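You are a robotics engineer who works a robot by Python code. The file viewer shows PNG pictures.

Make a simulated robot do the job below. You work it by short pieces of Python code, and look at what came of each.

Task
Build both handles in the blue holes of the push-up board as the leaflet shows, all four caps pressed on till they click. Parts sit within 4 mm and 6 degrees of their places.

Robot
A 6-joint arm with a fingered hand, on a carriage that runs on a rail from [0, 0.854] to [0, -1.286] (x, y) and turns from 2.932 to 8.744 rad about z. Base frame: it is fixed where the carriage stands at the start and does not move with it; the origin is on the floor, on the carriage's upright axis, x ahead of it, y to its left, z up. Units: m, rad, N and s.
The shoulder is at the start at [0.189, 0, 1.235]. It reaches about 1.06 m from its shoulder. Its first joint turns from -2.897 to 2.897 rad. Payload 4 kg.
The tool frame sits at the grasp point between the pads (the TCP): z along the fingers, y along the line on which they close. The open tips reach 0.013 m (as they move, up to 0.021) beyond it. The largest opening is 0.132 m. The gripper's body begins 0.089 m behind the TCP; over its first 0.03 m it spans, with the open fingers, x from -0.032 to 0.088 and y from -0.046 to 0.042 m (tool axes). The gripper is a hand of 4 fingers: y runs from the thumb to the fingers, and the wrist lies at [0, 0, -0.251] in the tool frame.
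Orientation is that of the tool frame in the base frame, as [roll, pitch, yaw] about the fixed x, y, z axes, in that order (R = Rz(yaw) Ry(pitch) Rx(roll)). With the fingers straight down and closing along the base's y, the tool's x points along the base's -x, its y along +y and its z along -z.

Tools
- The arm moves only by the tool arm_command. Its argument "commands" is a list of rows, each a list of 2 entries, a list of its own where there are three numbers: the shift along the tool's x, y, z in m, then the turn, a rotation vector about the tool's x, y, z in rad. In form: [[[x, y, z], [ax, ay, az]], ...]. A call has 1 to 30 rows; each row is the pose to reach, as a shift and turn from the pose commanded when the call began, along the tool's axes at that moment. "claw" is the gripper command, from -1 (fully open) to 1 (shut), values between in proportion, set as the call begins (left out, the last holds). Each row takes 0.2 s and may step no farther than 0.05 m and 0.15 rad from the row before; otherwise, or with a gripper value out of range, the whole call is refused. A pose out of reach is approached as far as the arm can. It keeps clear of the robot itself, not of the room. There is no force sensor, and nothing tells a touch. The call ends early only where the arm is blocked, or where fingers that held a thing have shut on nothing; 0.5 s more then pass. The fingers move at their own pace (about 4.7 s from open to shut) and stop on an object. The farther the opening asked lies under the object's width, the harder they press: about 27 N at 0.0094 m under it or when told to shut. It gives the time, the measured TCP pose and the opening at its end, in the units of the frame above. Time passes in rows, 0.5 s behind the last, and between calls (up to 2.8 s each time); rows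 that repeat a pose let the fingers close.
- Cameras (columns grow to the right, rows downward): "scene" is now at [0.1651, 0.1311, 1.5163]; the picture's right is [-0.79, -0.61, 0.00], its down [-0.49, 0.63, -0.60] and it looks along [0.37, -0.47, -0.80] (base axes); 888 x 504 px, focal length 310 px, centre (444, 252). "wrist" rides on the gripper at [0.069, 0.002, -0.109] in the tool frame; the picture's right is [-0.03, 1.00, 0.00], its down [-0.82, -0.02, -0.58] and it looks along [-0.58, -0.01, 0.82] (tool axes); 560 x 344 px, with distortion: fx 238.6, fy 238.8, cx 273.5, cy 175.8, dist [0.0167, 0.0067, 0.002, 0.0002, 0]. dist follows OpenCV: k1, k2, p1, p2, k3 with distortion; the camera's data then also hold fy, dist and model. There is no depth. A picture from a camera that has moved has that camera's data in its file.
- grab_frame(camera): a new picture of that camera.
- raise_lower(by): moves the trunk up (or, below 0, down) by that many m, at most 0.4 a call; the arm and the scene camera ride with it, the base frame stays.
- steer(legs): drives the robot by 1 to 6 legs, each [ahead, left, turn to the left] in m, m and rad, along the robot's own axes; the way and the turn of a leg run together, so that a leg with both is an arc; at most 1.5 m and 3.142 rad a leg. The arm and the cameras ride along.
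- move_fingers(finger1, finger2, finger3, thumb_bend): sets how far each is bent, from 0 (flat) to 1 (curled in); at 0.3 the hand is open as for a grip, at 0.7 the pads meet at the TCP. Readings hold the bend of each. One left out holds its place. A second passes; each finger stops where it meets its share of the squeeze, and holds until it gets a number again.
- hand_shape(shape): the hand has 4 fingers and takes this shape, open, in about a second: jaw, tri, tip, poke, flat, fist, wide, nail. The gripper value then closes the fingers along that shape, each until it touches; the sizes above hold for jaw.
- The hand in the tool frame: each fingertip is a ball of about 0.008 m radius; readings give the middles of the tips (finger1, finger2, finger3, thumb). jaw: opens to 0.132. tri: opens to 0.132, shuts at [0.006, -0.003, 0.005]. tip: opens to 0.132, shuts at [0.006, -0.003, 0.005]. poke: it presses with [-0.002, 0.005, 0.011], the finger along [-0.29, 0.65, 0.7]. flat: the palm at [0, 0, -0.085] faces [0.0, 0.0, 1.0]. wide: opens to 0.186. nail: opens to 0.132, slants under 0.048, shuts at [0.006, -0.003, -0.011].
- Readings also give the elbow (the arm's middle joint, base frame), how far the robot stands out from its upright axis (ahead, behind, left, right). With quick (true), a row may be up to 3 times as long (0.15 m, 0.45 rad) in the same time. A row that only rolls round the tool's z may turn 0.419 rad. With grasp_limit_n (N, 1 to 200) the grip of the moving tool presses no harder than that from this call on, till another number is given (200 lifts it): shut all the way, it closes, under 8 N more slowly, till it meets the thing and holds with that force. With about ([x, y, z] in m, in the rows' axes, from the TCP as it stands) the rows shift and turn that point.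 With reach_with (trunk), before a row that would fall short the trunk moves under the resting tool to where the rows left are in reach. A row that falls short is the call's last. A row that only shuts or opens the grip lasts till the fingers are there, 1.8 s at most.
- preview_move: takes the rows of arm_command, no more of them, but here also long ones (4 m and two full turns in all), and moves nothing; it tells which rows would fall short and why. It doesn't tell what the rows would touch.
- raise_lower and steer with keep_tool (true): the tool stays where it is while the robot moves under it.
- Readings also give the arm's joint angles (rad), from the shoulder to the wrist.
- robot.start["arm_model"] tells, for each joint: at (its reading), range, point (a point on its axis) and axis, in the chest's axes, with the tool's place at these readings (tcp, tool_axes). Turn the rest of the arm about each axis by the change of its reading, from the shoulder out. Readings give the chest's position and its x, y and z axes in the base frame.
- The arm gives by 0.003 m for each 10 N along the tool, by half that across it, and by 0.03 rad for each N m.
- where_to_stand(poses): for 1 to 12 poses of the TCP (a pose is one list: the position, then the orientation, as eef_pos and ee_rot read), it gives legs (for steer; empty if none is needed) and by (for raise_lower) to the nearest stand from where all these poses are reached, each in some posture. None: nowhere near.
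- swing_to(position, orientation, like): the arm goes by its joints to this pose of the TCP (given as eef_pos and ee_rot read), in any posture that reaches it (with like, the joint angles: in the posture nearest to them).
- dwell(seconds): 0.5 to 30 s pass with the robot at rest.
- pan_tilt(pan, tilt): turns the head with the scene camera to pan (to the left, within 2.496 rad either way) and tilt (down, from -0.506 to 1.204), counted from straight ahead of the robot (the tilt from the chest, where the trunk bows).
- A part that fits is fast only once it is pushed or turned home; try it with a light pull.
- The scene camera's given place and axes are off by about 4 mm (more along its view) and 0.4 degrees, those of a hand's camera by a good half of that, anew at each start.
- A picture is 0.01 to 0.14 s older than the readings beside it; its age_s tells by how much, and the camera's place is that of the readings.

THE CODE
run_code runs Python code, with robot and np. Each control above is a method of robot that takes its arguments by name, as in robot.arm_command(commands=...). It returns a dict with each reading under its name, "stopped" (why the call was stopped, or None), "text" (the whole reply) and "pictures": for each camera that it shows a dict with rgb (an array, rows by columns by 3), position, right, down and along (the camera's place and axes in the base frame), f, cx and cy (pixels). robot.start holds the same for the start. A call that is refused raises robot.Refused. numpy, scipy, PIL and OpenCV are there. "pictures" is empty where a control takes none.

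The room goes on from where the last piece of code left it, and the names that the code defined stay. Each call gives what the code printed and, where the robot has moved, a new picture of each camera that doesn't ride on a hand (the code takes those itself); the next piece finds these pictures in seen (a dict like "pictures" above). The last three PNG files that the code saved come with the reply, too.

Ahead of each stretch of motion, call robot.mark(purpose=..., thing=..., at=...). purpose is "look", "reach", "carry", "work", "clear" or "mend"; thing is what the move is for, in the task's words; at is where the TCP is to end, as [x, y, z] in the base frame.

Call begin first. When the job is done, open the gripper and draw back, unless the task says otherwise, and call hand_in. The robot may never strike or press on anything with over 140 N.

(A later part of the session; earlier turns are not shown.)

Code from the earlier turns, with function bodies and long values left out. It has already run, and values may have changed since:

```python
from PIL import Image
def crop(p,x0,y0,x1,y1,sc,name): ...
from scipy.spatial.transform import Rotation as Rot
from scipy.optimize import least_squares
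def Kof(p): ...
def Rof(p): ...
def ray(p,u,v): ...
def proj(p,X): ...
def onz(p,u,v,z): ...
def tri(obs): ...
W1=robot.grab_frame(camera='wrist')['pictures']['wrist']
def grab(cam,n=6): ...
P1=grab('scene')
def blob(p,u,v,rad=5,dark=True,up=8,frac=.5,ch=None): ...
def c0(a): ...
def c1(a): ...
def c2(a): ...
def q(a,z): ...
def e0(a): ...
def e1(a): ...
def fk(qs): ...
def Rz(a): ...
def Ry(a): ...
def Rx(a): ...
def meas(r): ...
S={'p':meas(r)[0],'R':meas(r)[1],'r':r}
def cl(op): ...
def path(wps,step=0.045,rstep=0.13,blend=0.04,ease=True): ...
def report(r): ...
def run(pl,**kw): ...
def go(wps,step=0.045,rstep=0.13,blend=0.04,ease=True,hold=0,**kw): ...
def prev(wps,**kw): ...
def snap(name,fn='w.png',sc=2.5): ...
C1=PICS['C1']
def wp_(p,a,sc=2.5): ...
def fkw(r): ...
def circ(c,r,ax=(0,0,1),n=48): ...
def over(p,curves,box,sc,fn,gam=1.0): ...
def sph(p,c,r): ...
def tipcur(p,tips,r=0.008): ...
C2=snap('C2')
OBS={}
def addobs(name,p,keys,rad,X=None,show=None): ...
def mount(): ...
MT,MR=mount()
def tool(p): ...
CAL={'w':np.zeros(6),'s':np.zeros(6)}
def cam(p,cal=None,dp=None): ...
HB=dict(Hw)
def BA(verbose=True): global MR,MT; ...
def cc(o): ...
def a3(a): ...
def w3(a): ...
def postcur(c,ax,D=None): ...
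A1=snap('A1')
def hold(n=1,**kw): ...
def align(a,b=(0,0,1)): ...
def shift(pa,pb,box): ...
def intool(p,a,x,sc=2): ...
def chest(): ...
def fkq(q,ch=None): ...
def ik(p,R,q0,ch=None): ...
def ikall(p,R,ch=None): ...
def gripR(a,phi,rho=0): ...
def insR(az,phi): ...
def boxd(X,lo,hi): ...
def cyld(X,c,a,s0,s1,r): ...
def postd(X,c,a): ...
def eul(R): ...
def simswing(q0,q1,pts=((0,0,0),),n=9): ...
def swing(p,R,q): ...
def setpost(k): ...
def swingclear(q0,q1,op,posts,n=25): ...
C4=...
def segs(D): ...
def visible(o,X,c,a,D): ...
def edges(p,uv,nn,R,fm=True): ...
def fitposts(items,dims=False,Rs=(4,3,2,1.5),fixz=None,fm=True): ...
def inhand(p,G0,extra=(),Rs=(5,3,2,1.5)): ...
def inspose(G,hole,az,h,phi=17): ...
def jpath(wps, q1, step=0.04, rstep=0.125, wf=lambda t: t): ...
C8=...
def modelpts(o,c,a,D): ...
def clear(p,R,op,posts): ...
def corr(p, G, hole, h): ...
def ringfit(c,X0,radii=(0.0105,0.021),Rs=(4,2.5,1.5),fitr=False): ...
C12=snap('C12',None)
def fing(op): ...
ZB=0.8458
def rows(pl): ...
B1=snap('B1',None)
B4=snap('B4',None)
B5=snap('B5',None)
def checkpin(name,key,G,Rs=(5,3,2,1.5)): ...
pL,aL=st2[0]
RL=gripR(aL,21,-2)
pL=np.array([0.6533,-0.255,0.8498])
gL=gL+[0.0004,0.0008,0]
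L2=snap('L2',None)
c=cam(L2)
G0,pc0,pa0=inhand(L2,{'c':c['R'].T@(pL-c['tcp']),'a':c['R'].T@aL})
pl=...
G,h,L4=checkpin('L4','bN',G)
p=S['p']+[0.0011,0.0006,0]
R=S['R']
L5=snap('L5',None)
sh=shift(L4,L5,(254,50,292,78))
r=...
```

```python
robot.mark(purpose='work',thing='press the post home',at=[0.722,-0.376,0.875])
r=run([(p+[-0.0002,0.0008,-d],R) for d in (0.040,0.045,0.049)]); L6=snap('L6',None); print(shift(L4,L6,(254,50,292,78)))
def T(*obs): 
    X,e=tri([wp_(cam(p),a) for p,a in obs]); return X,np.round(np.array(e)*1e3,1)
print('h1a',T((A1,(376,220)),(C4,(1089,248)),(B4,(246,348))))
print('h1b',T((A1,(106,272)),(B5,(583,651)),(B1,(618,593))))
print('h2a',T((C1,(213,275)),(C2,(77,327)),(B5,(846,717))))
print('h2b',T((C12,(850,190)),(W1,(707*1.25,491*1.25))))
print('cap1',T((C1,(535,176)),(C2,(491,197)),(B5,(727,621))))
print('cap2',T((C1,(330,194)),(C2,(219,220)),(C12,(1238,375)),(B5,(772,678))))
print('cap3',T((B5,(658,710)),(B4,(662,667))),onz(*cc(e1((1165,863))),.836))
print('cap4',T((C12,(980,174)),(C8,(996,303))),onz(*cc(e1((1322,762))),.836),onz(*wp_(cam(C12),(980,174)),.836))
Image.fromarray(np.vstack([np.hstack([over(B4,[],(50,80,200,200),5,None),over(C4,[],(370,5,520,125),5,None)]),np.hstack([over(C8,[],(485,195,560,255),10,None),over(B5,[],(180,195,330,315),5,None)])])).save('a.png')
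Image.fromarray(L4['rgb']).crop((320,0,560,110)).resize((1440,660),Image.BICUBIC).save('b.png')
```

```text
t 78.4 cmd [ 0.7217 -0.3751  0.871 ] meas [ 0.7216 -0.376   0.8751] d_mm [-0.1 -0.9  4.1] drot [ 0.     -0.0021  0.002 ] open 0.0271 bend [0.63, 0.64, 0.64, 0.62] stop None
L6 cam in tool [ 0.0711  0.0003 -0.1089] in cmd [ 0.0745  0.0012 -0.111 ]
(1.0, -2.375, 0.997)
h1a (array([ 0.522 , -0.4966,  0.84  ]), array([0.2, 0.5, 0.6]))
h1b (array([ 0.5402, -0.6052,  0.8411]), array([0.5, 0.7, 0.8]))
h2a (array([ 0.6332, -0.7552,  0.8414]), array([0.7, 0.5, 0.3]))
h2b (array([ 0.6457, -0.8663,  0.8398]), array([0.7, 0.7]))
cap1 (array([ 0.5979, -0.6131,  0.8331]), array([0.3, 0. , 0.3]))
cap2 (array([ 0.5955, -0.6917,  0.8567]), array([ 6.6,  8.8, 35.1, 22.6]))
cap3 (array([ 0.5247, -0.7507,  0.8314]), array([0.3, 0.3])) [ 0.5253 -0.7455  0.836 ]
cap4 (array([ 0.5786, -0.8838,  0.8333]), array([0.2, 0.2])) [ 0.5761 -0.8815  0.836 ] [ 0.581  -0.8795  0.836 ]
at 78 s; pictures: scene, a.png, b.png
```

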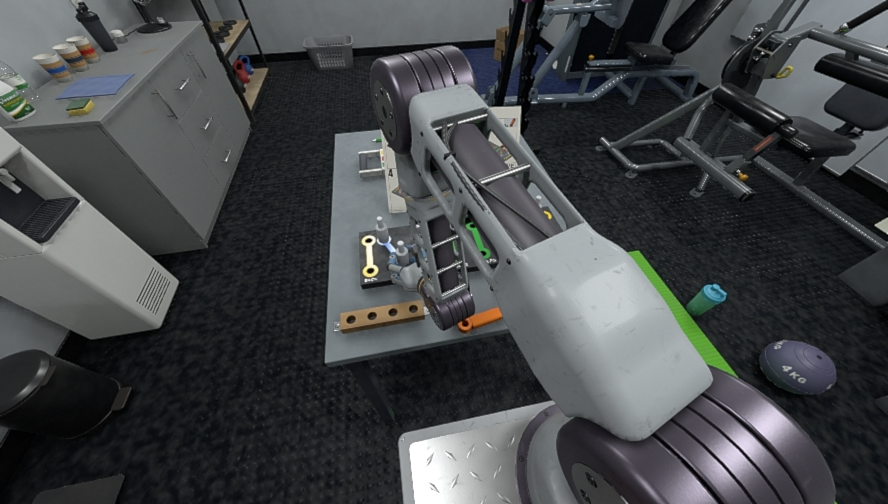

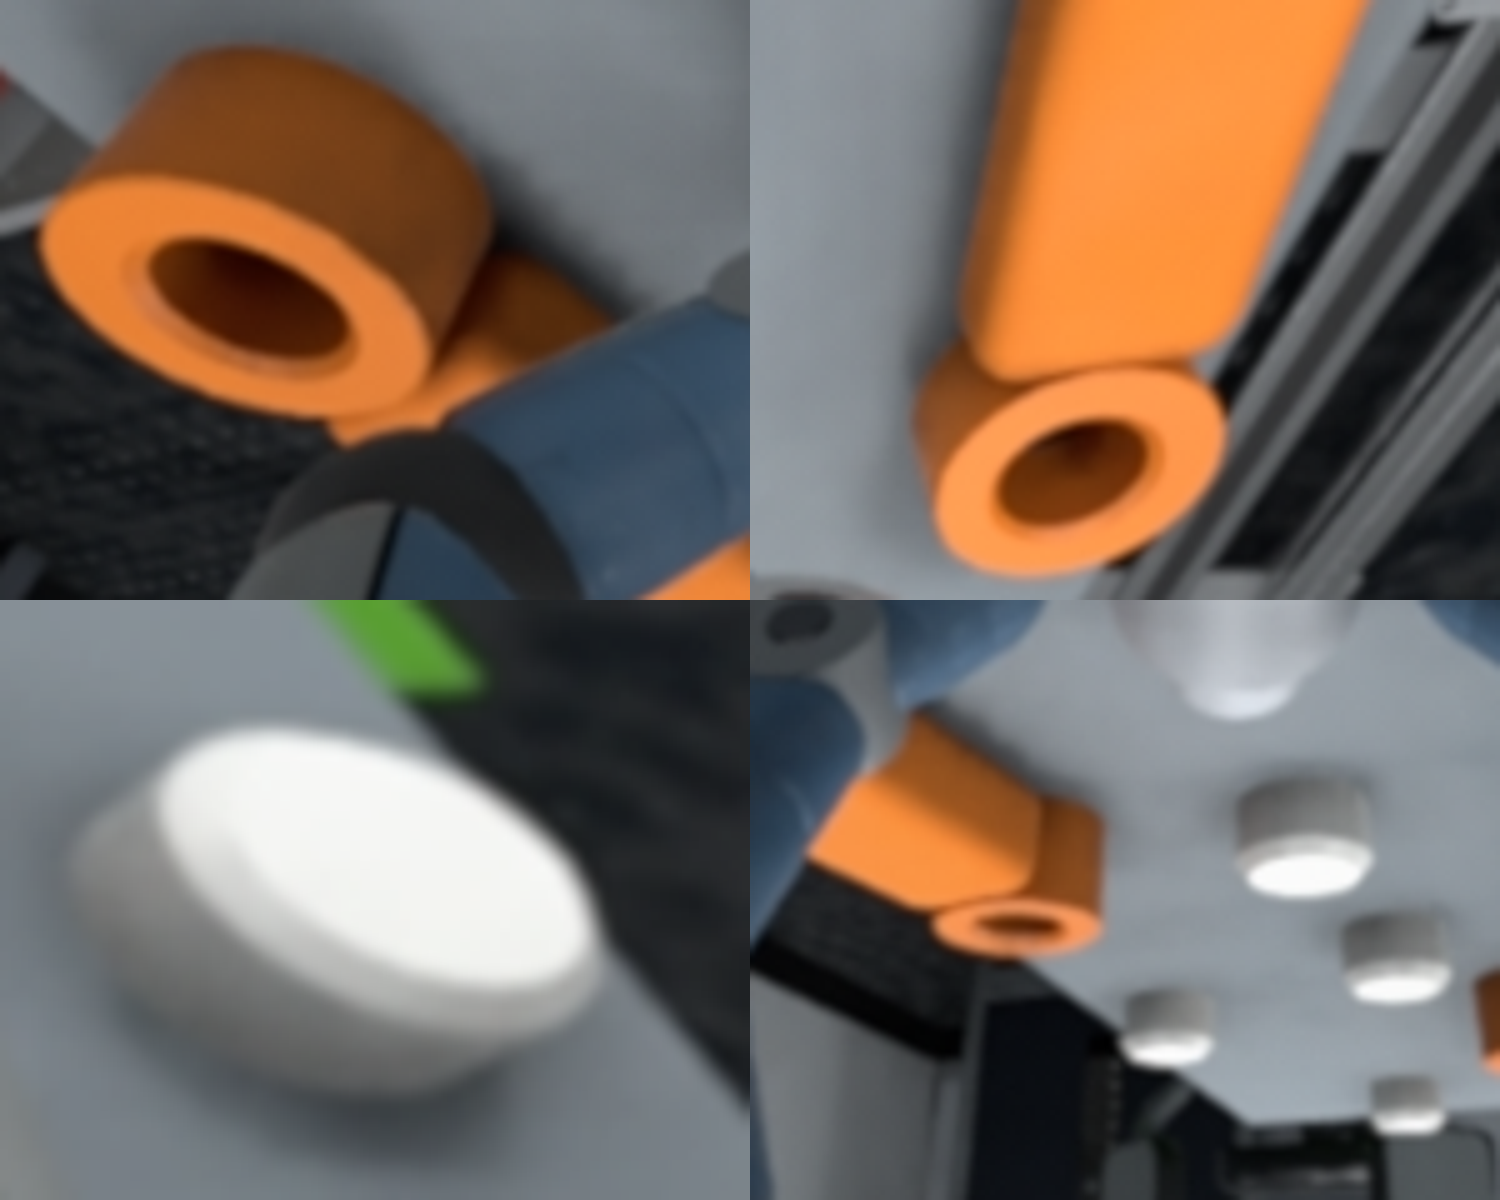

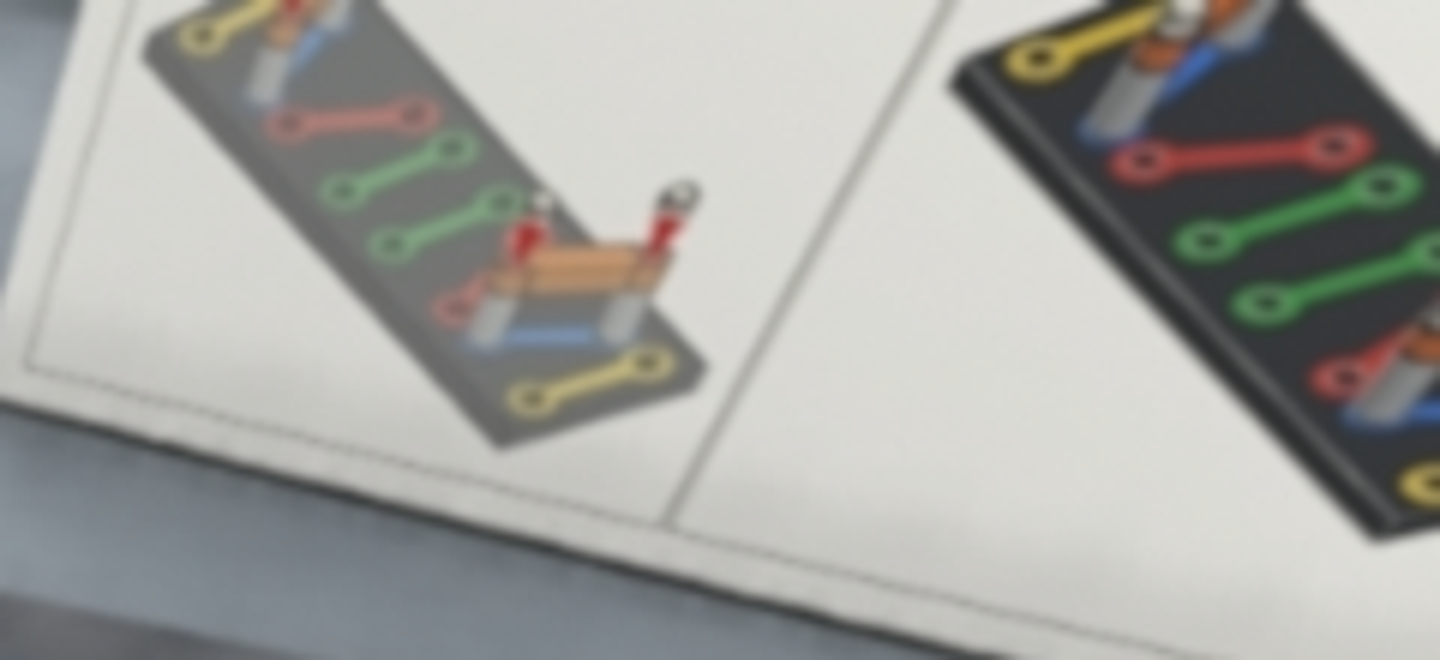

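```python
def downR(az):
    x=np.array([np.cos(np.radians(az)),np.sin(np.radians(az)),0]); z=np.array([0,0,-1.]); return np.array([x,np.cross(z,x),z]).T
h1a=np.array([0.522,-0.4966,0.8405]);h1b=np.array([0.5402,-0.6052,0.8405])
az1=np.degrees(np.arctan2(*(h1a-h1b)[[1,0]])); R1=downR(az1); g1=(h1a+h1b)/2; g1[2]=0.8365; pre=g1+[0,0,0.06]
robot.mark(purpose='clear',thing='post',at=[0.68,-0.39,0.905])
p=np.array([0.7217,-0.3755,0.875]); R=S['R']; hz=np.array([.94,.342,0])
r=run([(p,R)]*3+[(p-hz*a+[0,0,b],R) for a,b in ((.006,.003),(.020,.012),(.040,.03))],claw=cl(0.040))
L7=snap('L7',None); over(cam(L7),postcur(*setpost('bF'))+postcur(*setpost('bN')),(140,0,420,250),3,'b.png')
q1,e=ik(pre,R1,[0,.8,0,2.4,0,-.05,-.17]); print(q1,e)
q1=np.array([0,.8,0,2.4,0,-.05,-.17])
def f(x): q=q1.copy(); q[[0,1,3,5,6]]=x; pp,RR=fkq(q); return np.r_[(pp-pre)*4,Rot.from_matrix(RR@R1.T).as_rotvec()]
q1[[0,1,3,5,6]]=least_squares(f,q1[[0,1,3,5,6]]).x; print(q1)
pl=jpath([S['p']+[-.03,-.02,.04],pre+[0.03,0.03,.04],pre],q1); pl[-1]=(pre,R1)
cs=[min(min(v) for v in clear(p,R,.04,{'L':setpost('bN')}).values()) for p,R in pl]; print(cs)
t=robot.preview_move(commands=rows(pl))['text']; print(t)
```

```text
t 80.1 cmd [ 0.6841 -0.3892  0.905 ] meas [ 0.6845 -0.3892  0.905 ] d_mm [ 0.4 -0.   0. ] drot [-0.0018  0.0036 -0.001 ] open 0.0402 bend [0.58, 0.58, 0.58, 0.58] stop None
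L7 cam in tool [ 0.069   0.0027 -0.1095] in cmd [ 0.0696  0.0027 -0.1088]
[-0.0099  0.7276  0.      2.4417  0.0021 -0.0277 -0.1628] 4.440892098500626e-16
[-0.0099  0.7276  0.      2.4417  0.     -0.0277 -0.1607]
q range [-0.3032  0.6839  0.      2.3889 -0.043  -1.5975 -0.1607] [-0.0099  1.1754  0.      2.5891  0.     -0.0277  1.5404] rows 17
[27.1, 30.9, 37.8, 46.9, 53.2, 54.2, 60.2, 70.1, 74.6, 79.5, 79.1, 77.9, 75.8, 72.8, 68.7, 64.8, 62.7]
would fall short: row 8, 9, 10, 11, 12 (row 8: joint 3 at its end (1 is at the shoulder); short by 0.017 m and 0.105 rad; another posture of the arm reaches the last pose; with reach_with the robot looks for a place from which the rows are in reach)
fingertips at the last pose, as now bent (base frame): [[0.556, -0.529, 0.891], [0.562, -0.564, 0.891], [0.507, -0.573, 0.891], [0.5, -0.537, 0.891]]
at 80 s; pictures: scene, b.png
```

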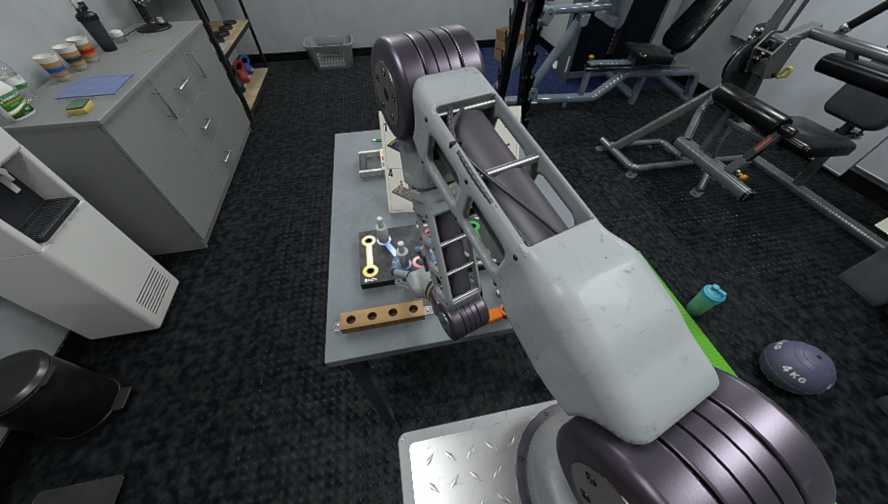

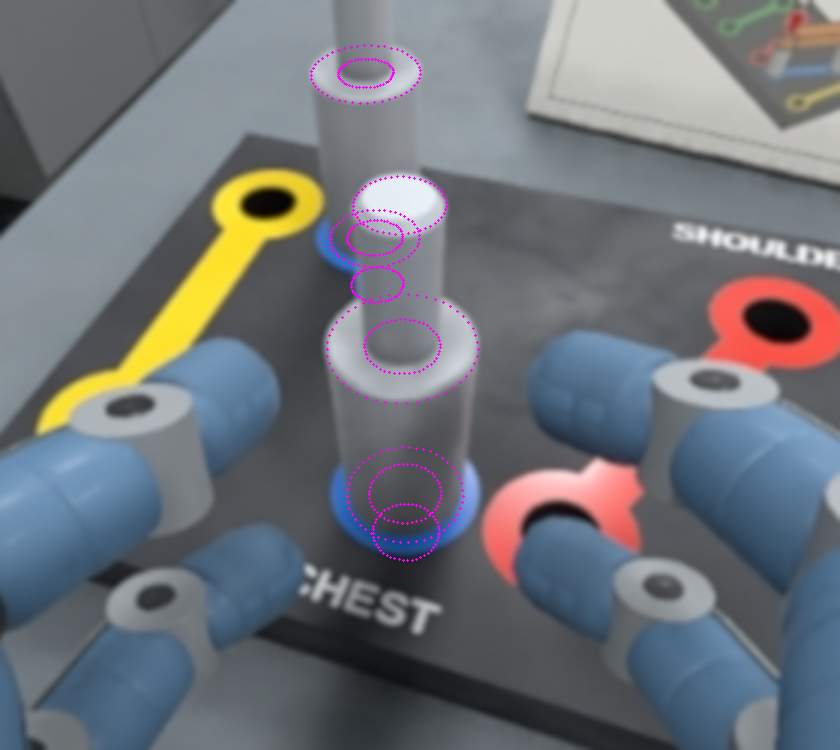

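```python
pre=g1+[0,0,0.045]
def qdown(p,R,q0):
    q1=np.array(q0,float); q1[4]=0
    def f(x): q=q1.copy(); q[[0,1,3,5,6]]=x; pp,RR=fkq(q); return np.r_[(pp-p)*4,Rot.from_matrix(RR@R.T).as_rotvec()]
    q1[[0,1,3,5,6]]=least_squares(f,q1[[0,1,3,5,6]]).x; return q1
q1=qdown(pre,R1,q1)
pl=jpath([S['p']+[-.02,-.03,.01],pre+[0.08,0.035,.035],pre],q1); pl[-1]=(pre,R1)
cs=[min(min(v) for v in clear(p,R,.04,{'L':setpost('bN')}).values()) for p,R in pl]; print(cs)
print([round(float(postd(np.array([p+R@[.075,0,-.105]]),*setpost('bN'))[0]),3) for p,R in pl])
t=robot.preview_move(commands=rows(pl))['text']; print(t)
if t.startswith('every') and min(cs)>15:
    robot.mark(purpose='reach',thing='handle bar',at=g1.tolist())
    r=run(pl); print(r['joint angles'])
    H1=snap('H1',None); c=cam(H1); over(c,[circ(h,rr) for h in (h1a,h1b) for rr in (.0085,.017)],(0,0,560,344),2.5,'a.png')
```

```text
q range [-0.3032  0.7459  0.      2.3889 -0.043  -1.5975 -0.1607] [-0.0099  1.1754  0.      2.5185  0.     -0.0612  1.5404] rows 17
[25.2, 26.7, 30.2, 36.2, 40.8, 40.1, 46.4, 56.1, 58.0, 58.4, 58.3, 57.8, 56.6, 54.8, 52.0, 49.2, 47.7]
[0.133, 0.135, 0.138, 0.141, 0.143, 0.146, 0.149, 0.153, 0.158, 0.165, 0.172, 0.181, 0.191, 0.203, 0.214, 0.224, 0.229]
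every row is in reach
fingertips at the last pose, as now bent (base frame): [[0.556, -0.529, 0.876], [0.562, -0.564, 0.876], [0.507, -0.573, 0.876], [0.5, -0.537, 0.876]]
t 83.8 cmd [ 0.5311 -0.5509  0.8815] meas [ 0.5312 -0.5516  0.881 ] d_mm [ 0.1 -0.7 -0.5] drot [ 0.0059 -0.0047  0.0021] open 0.0402 bend [0.58, 0.58, 0.58, 0.58] stop None
[-0.003, 0.773, 0.0, 2.431, -0.077, -0.068, -0.091]
H1 cam in tool [ 0.0697  0.0025 -0.1091] in cmd [ 0.0685  0.0017 -0.109 ]
at 84 s; pictures: scene, a.png
```

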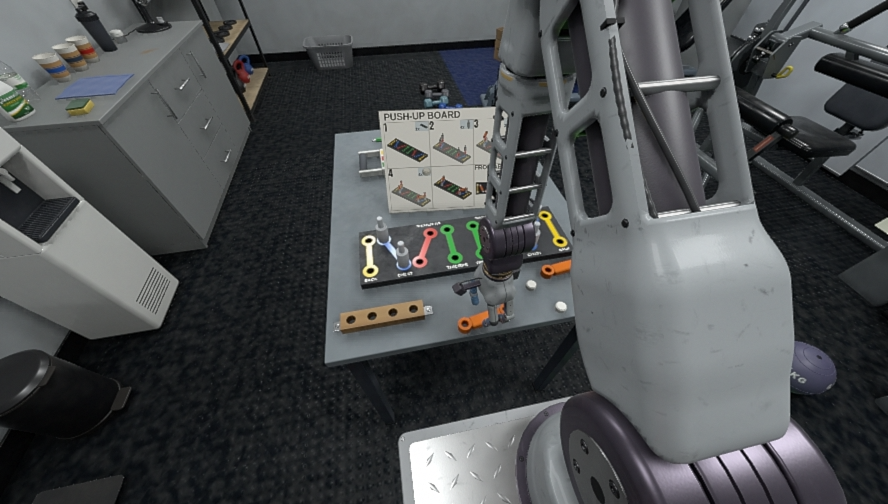

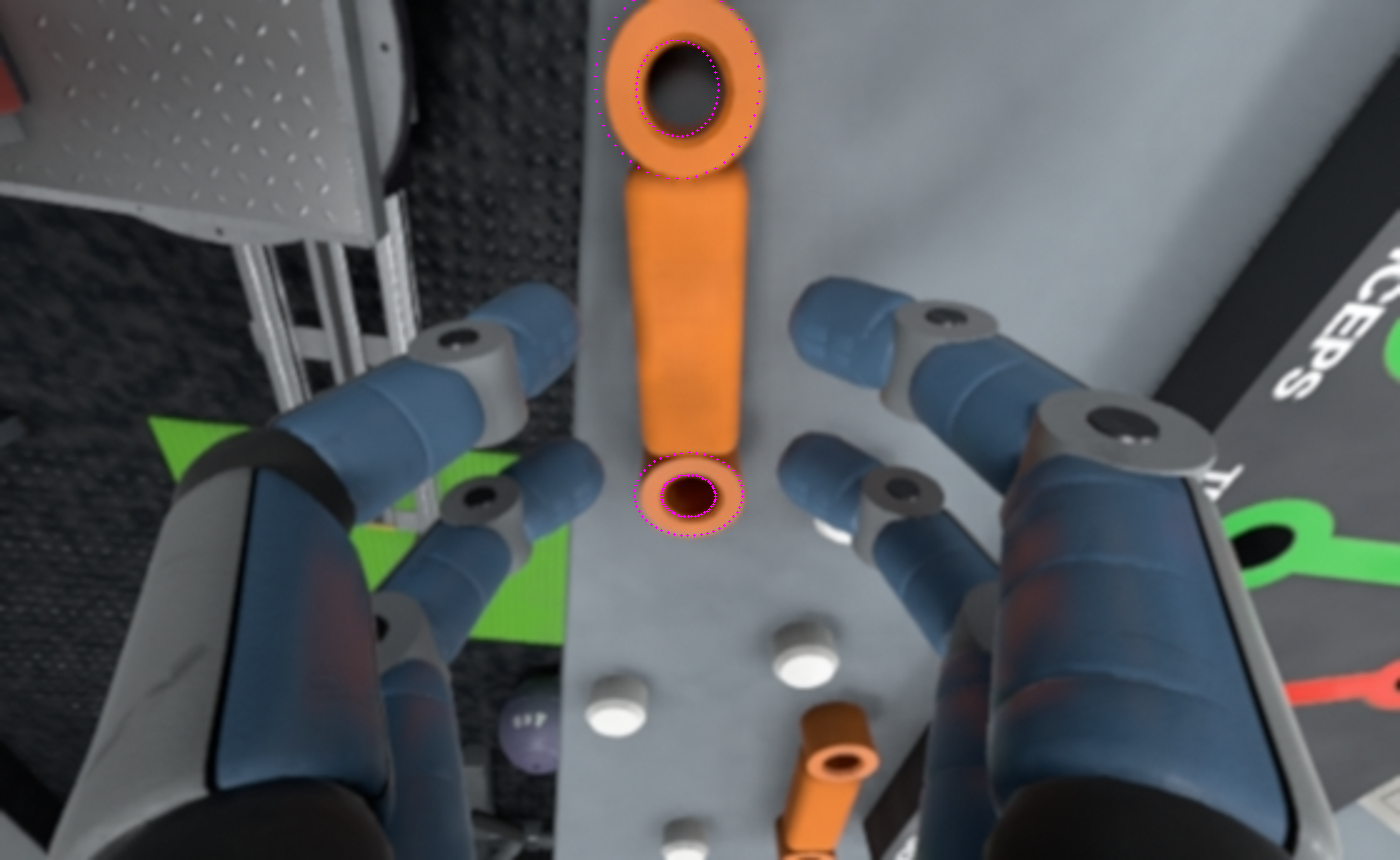

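```python
c=cam(H1); fa=ringfit(c,h1a+[.001,0,0],(0.0163,),fitr=True); fb=ringfit(c,h1b,(0.0163,),fitr=True); print(fa,fb,np.linalg.norm(fa[0]-fb[0]))
h1a,h1b=fa[0],fb[0]; az1=np.degrees(np.arctan2(*(h1a-h1b)[[1,0]])); R1=downR(az1); g1=(h1a+h1b)/2; g1[2]=0.8368
r=go([(g1,R1)],step=0.02); H2=snap('H2',None); c=cam(H2)
fa=ringfit(c,h1a,(0.0163,),fitr=True); fb=ringfit(c,h1b,(0.0163,),fitr=True); print(fa,fb,np.linalg.norm(fa[0]-fb[0]))
GB0=[c['R'].T@(f_[0]-c['tcp']) for f_ in (fa,fb)]; print(GB0)
r=hold(1,claw=1,grasp_limit_n=18); print(r['fingertips'],r['joint angles']); H3=snap('H3',None)
Image.fromarray(np.hstack([over(c,[circ(f_[0],f_[1][0]) for f_ in (fa,fb)],(170,0,380,300),3.3,None),over(cam(H3),[circ(f_[0],f_[1][0]) for f_ in (fa,fb)],(170,0,380,300),3.3,None)])).save('a.png')
```

```text
(array([ 0.5236, -0.4968,  0.8405]), array([0.0164]), 43) (array([ 0.5414, -0.6061,  0.8405]), array([0.0163]), 57) 0.11073657403292589
t 85.1 cmd [ 0.5325 -0.5514  0.8368] meas [ 0.5323 -0.5507  0.8357] d_mm [-0.2  0.7 -1.1] drot [-0.0044  0.0019 -0.0029] open 0.0402 bend [0.58, 0.58, 0.58, 0.58] stop None
H2 cam in tool [ 0.0684  0.0011 -0.1112] in cmd [ 0.0696  0.0015 -0.1098]
(array([ 0.5234, -0.4959,  0.8405]), array([0.0164]), 44) (array([ 0.5409, -0.6051,  0.8405]), array([0.0164]), 55) 0.11065757054891341
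[array([ 0.0559, -0.0001, -0.0043]), array([-0.0548,  0.0001, -0.0038])]
t 86.5 cmd [ 0.5325 -0.5514  0.8368] meas [ 0.5325 -0.5523  0.8357] d_mm [-0.  -0.9 -1.1] drot [-0.0044  0.0019 -0.0029] open 0.0248 bend [0.63, 0.63, 0.64, 0.63] stop None
[[0.0175, 0.0212, 0.0053], [-0.0184, 0.0201, 0.0047], [-0.0178, -0.0194, 0.0034], [0.0191, -0.0183, 0.0051]] [-0.009, 0.904, 0.0, 2.382, 0.024, -0.145, -0.18]
H3 cam in tool [ 0.0679  0.0016 -0.1103] in cmd [ 0.0675  0.0019 -0.1089]
at 87 s; pictures: scene, a.png
```

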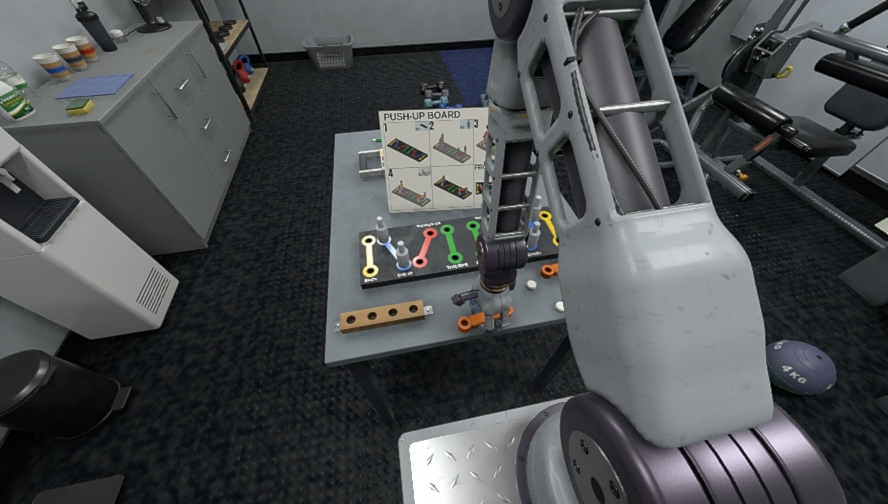

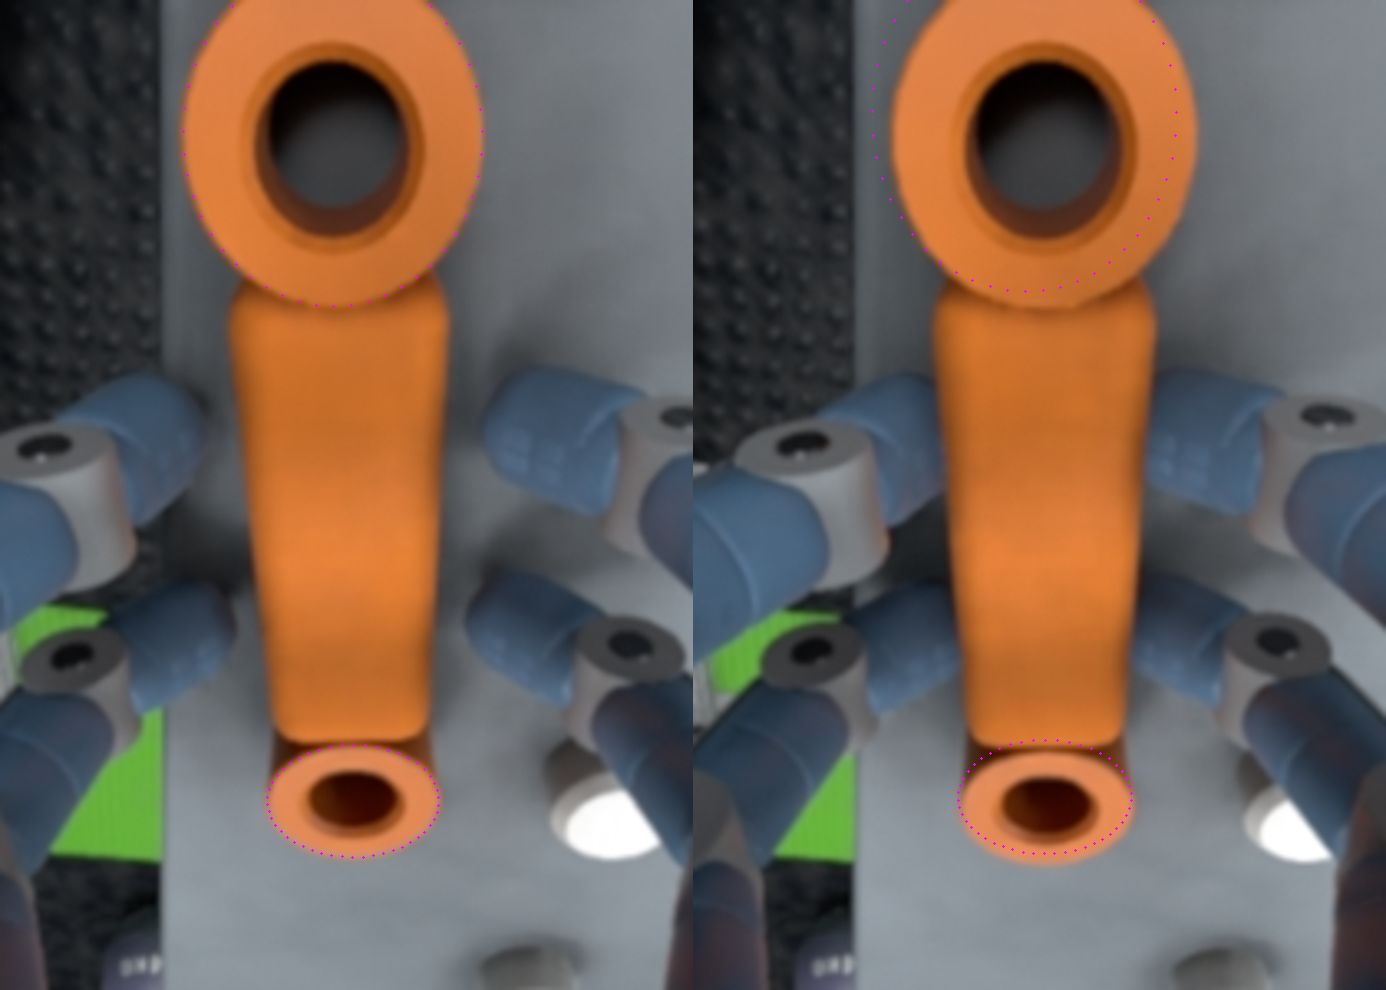

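```python
Pn=grab('scene')
for k in ['yN','yF','rN','rF','g1N','g1F','y2N','y2F']:
    u,v=OBS['P1'][k]; a=blob(Pn,u,v,4); a=blob(Pn,*a,4); print(k,np.round((onz(cam(P1),*a,ZB)-onz(cam(P1),u,v,ZB))*1e3,1))
def toolcam(p):
    q=dict(p); q['position']=MT+CAL['w'][:3]; q['right'],q['down'],q['along']=(MR@Rot.from_rotvec(CAL['w'][3:]).as_matrix()).T; return q
def barhand(p,GB,Rs=(7,4,2,1.5)):
    tc=toolcam(p); out=[]
    for g in GB:
        X,rr,n=ringfit(tc,g,(0.0163,),Rs=Rs,fitr=True); X2=tc['position']+(X-tc['position'])*0.0163/rr[0]; print(X,rr,n,X2); out.append(X2)
    print('len',np.linalg.norm(out[0]-out[1])); return out
barhand(H2,GB0); GB=barhand(H3,[GB0[0]+[0,.002,0],GB0[1]])
def barpose(GB,A,B,ztop):
    d=GB[0]-GB[1]; az=np.degrees(np.arctan2(*(np.array(A)-B)[[1,0]])); R=downR(az); v=R@d; R=Rz(az-np.degrees(np.arctan2(v[1],v[0])))@R
    return np.r_[((np.array(A)+B)/2)[:2],ztop]-R@(GB[0]+GB[1])/2,R
ZP=ZB+0.054+0.0324
pH,RH=barpose(GB,HB['bF'],HB['bN'],ZP+0.020+0.010); qH=qdown(pH,RH,[-.33,.9,0,1.7,0,.5,1.46]); print(pH,qH)
pl=jpath([S['p']+[0,0,0.13],[0.66,-0.45,1.02],pH+[-0.005,-0.005,0.04],pH],qH)
pl2=path([(S['p']+[0.003,0.003,0.07],None),([0.60,-0.495,0.975],downR(80)),(pH+[-.01,-.01,0.02],RH),(pH,RH)],blend=.03)
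print(np.array([p for p,R in pl2])); print(robot.preview_move(commands=rows(pl2))['text'])
```

```text
yN [-0.  -0.1  0. ]
yF [ 0.1 -0.1  0. ]
rN [-0. -0.  0.]
rF [ 0.  -0.1  0. ]
g1N [-0.1 -0.   0. ]
g1F [ 0.  -0.1  0. ]
y2N [8.1 2.4 0. ]
y2F [-0.   0.1  0. ]
[ 0.0559 -0.0001 -0.0043] [0.0164] 44 [ 0.056  -0.     -0.0051]
[-0.0547  0.0001 -0.0038] [0.0164] 52 [-0.0541  0.0001 -0.0044]
len 0.11011759181246467
[ 0.0558  0.002  -0.0043] [0.0167] 37 [ 0.056   0.002  -0.0063]
[-0.0566  0.0001 -0.0038] [0.0167] 53 [-0.054   0.0001 -0.0059]
len 0.11004031173837005
[ 0.7736 -0.3513  0.9561] [-0.3366  0.8755  0.      1.5899  0.      0.6761  1.4512]
q range [-0.3366  0.5666  0.      1.5899  0.     -0.1451 -0.1577] [-0.0083  0.9028  0.      2.424   0.0005  0.6761  1.4512] rows 14
[[ 0.5333 -0.5507  0.8541]
 [ 0.5355 -0.5486  0.8881]
 [ 0.5497 -0.5367  0.9215]
 [ 0.5736 -0.5169  0.9471]
 [ 0.5974 -0.4972  0.969 ]
 [ 0.6196 -0.479   0.9751]
 [ 0.6413 -0.4612  0.9753]
 [ 0.663  -0.4435  0.9754]
 [ 0.6847 -0.4258  0.9756]
 [ 0.7064 -0.4081  0.9757]
 [ 0.7281 -0.3903  0.9758]
 [ 0.7498 -0.3726  0.9758]
 [ 0.7664 -0.3584  0.9688]
 [ 0.7736 -0.3513  0.9561]]
every row is in reach
fingertips at the last pose, as now bent (base frame): [[0.799, -0.363, 0.951], [0.766, -0.377, 0.951], [0.749, -0.342, 0.952], [0.783, -0.327, 0.951]]
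at 87 s; pictures: scene
```

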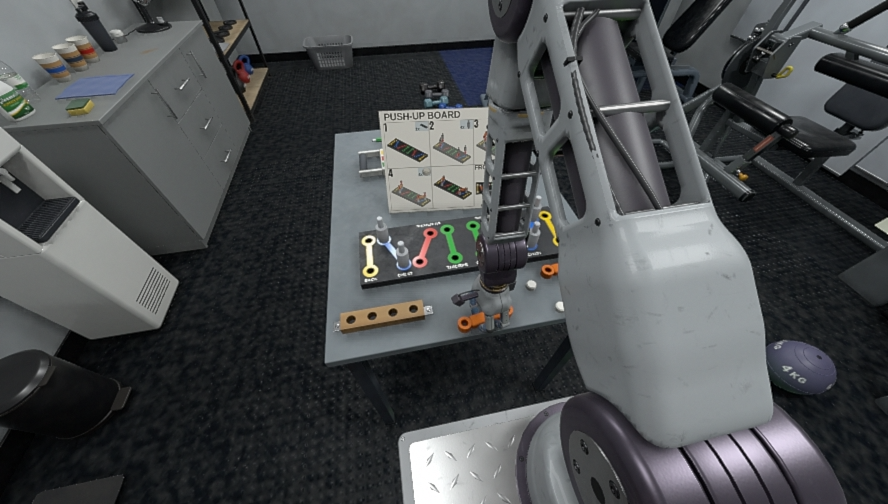

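```python
robot.mark(purpose='carry',thing='handle bar onto the left posts',at=[0.7736,-0.3513,0.914])
r=run(pl2); print(r['joint angles'],r['fingertips'])
H4=snap('H4',None); c=cam(H4); GB=barhand(H4,GB)
print([c['tcp']+c['R']@g for g in GB],HB['bF'],HB['bN'])
over(c,postcur(*setpost('bF'))[-1:]+postcur(*setpost('bN'))[1:]+[circ(HB[k],.0103) for k in HB],(0,0,560,344),2.5,'a.png')
Pn=grab('scene'); Pn['dp']=P1['dp']; over(cam(Pn),[],(355,195,435,280),10,'b.png');
```

```text
t 89.8 cmd [ 0.7736 -0.3513  0.9561] meas [ 0.7734 -0.3536  0.9563] d_mm [-0.2 -2.3  0.2] drot [ 0.0003 -0.0043 -0.0018] open 0.0248 bend [0.63, 0.63, 0.64, 0.63] stop None
[-0.333, 0.873, 0.0, 1.595, 0.002, 0.67, 1.449] [[0.0175, 0.0212, 0.0053], [-0.0184, 0.0201, 0.0047], [-0.0178, -0.0194, 0.0034], [0.0191, -0.0183, 0.0051]]
H4 cam in tool [ 0.0693  0.003  -0.1095] in cmd [ 0.0676  0.0049 -0.11  ]
[ 0.0561  0.0019 -0.0063] [0.0163] 42 [ 0.0561  0.0019 -0.0064]
[-0.0538  0.0001 -0.0059] [0.0163] 48 [-0.0539  0.0001 -0.0058]
len 0.11002967656442884
[array([ 0.8251, -0.3315,  0.9629]), array([ 0.7253, -0.3778,  0.9618])] [ 0.8248 -0.3286  0.8459] [ 0.7251 -0.375   0.8459]
at 90 s; pictures: scene, a.png, b.png
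```

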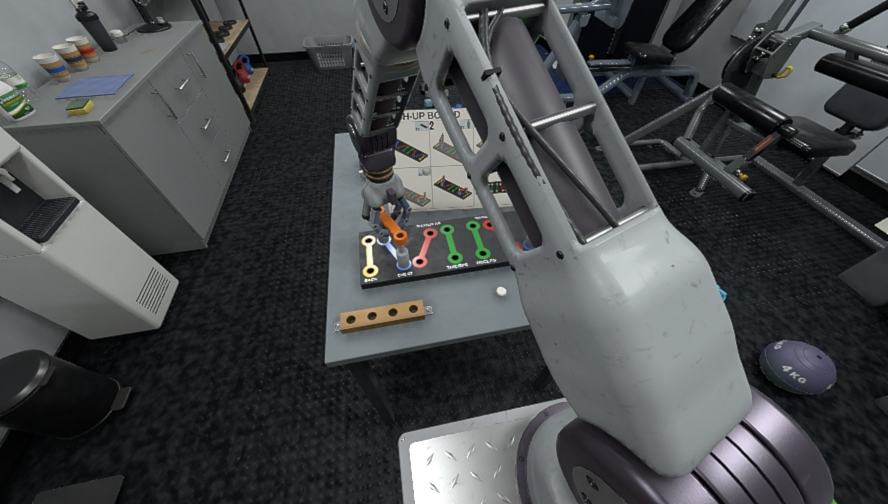

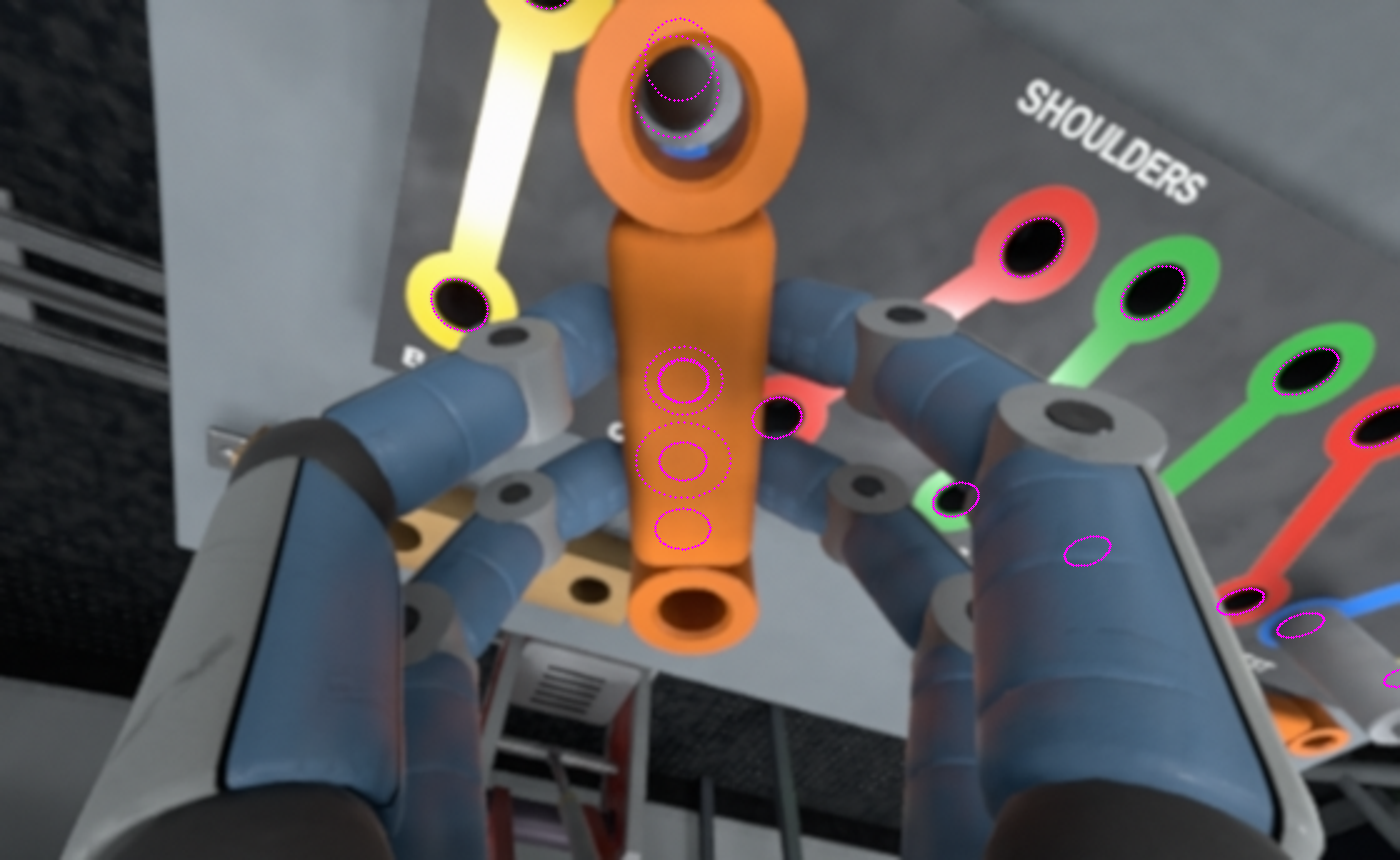

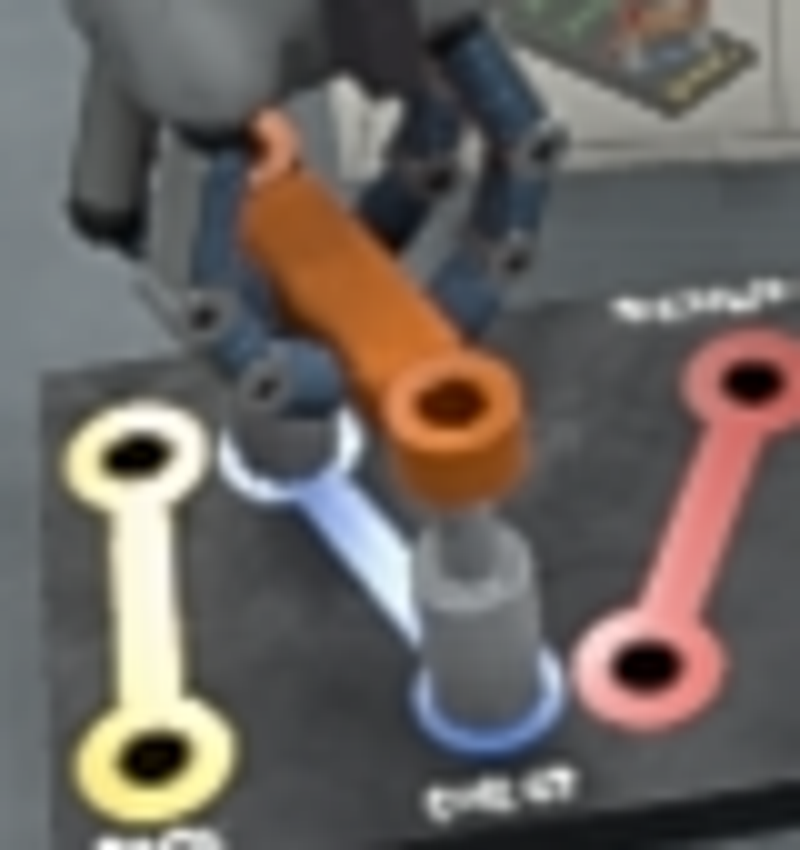

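```python
def register(p,keys):
    c=cam(p,dp=np.zeros(6)); ob={}
    for k in keys:
        X,_,n=ringfit(c,np.r_[HB[k][:2],ZB],(0.0103,0.0204)); 
        if n>25: ob[k]=proj(c,X)[0]
    def f(d): return np.r_[d[:3]/.0006,d[3:]/.0012,((proj(cam(p,dp=d),[np.r_[HB[k][:2],ZB] for k in ob])-np.array(list(ob.values())))/.15).ravel()]
    s=least_squares(f,np.zeros(6),x_scale=1e-3,loss='soft_l1',f_scale=2); p['dp']=s.x; print('reg',list(ob),np.round(s.x*1e3,1),np.round(s.fun[6:]*.15,2)); return cam(p)
c=register(H4,['yN','rF','g1F','rN','g2F','yF'])
E=[c['tcp']+c['R']@g for g in GB]; print(E[0]-HB['bF'],E[1]-HB['bN'],c['tcp'])
pc=postcur(*setpost('bF'))
Image.fromarray(np.hstack([over(c,[pc[-1],pc[3]],(235,0,315,85),9,None,.7),over(c,[],(235,0,315,85),9,None,.7)])).save('a.png')
```

```text
reg ['yN', 'rF', 'g1F', 'rN', 'g2F'] [-0.5  0.7  0.1  0.2  0.4 -1.3] [-0.08 -0.09 -0.03 -0.04 -0.05  0.11  0.15  0.05  0.01 -0.02]
[-0.0002 -0.0022  0.1171] [-0.0003 -0.002   0.116 ] [ 0.7733 -0.3535  0.9563]
at 90 s; pictures: a.png
```

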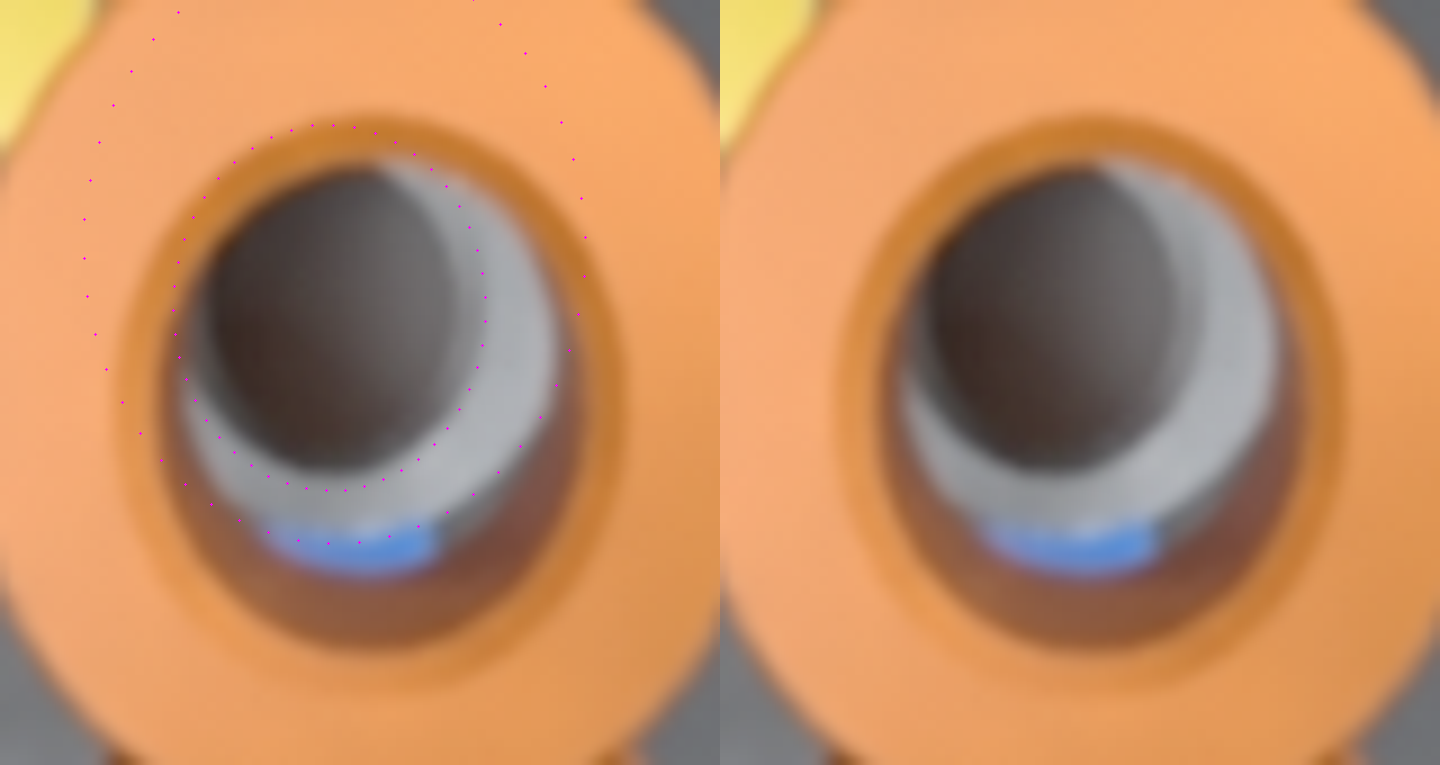

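```python
p=S['p']+[0.0002,0.0017,0]; R=S['R']
r=run([(p+[0,0,-d],R) for d in (0.004,0.009,0.014,0.020)]); H5=snap('H5',None); GB5=barhand(H5,GB,Rs=(3,2,1.5))
ok=max(np.linalg.norm(a-b) for a,b in zip(GB,GB5))<0.0015 and r['eef_pos'][2]-S['p'][2]<0.002
if ok:
    robot.mark(purpose='work',thing='press the handle bar home',at=[0.7736,-0.3513,0.914])
    r=run([(p+[0,0,-d],R) for d in (0.028,0.036,0.042,0.047)]); H6=snap('H6',None); GB6=barhand(H6,GB,Rs=(3,2,1.5)); c=register(H6,['yN','rF','g1F','rN','g2F'])
    print([c['tcp']+c['R']@g for g in GB6])
Image.fromarray(np.hstack([over(q_,[],(170,0,380,300),3.3,None) for q_ in ((H5,H6) if ok else (H4,H5))])).save('a.png')
```

```text
t 91.0 cmd [ 0.7738 -0.3496  0.9361] meas [ 0.7732 -0.3503  0.9362] d_mm [-0.6 -0.7  0.1] drot [ 0.0027 -0.0042 -0.0018] open 0.0246 bend [0.63, 0.63, 0.64, 0.63] stop None
H5 cam in tool [ 0.0693  0.0029 -0.1093] in cmd [ 0.0679  0.0034 -0.1097]
[ 0.056   0.0018 -0.0064] [0.0163] 41 [ 0.056   0.0018 -0.0066]
[-0.0535  0.0001 -0.0058] [0.0163] 50 [-0.0539  0.0001 -0.0056]
len 0.10990852594306724
t 92.0 cmd [ 0.7738 -0.3496  0.9091] meas [ 0.7737 -0.3503  0.9163] d_mm [-0.1 -0.7  7.2] drot [ 0.0032 -0.0051 -0.0008] open 0.0249 bend [0.63, 0.63, 0.64, 0.63] stop None
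H6 cam in tool [ 0.0694  0.0023 -0.11  ] in cmd [ 0.0683  0.003  -0.1176]
[ 0.0559  0.0018 -0.0064] [0.0164] 30 [ 0.056   0.0018 -0.007 ]
[-0.0555  0.0001 -0.0058] [0.0166] 41 [-0.053   0.0001 -0.0078]
len 0.10898980495574398
reg ['yN', 'rF', 'g1F', 'g2F'] [-0.1  0.5 -0.8 -0.1  0.1 -0.4] [ 0.02  0.    0.03 -0.11 -0.11  0.02  0.04  0.07]
[array([ 0.8252, -0.3274,  0.923 ]), array([ 0.7263, -0.3733,  0.9231])]
at 92 s; pictures: scene, a.png
```

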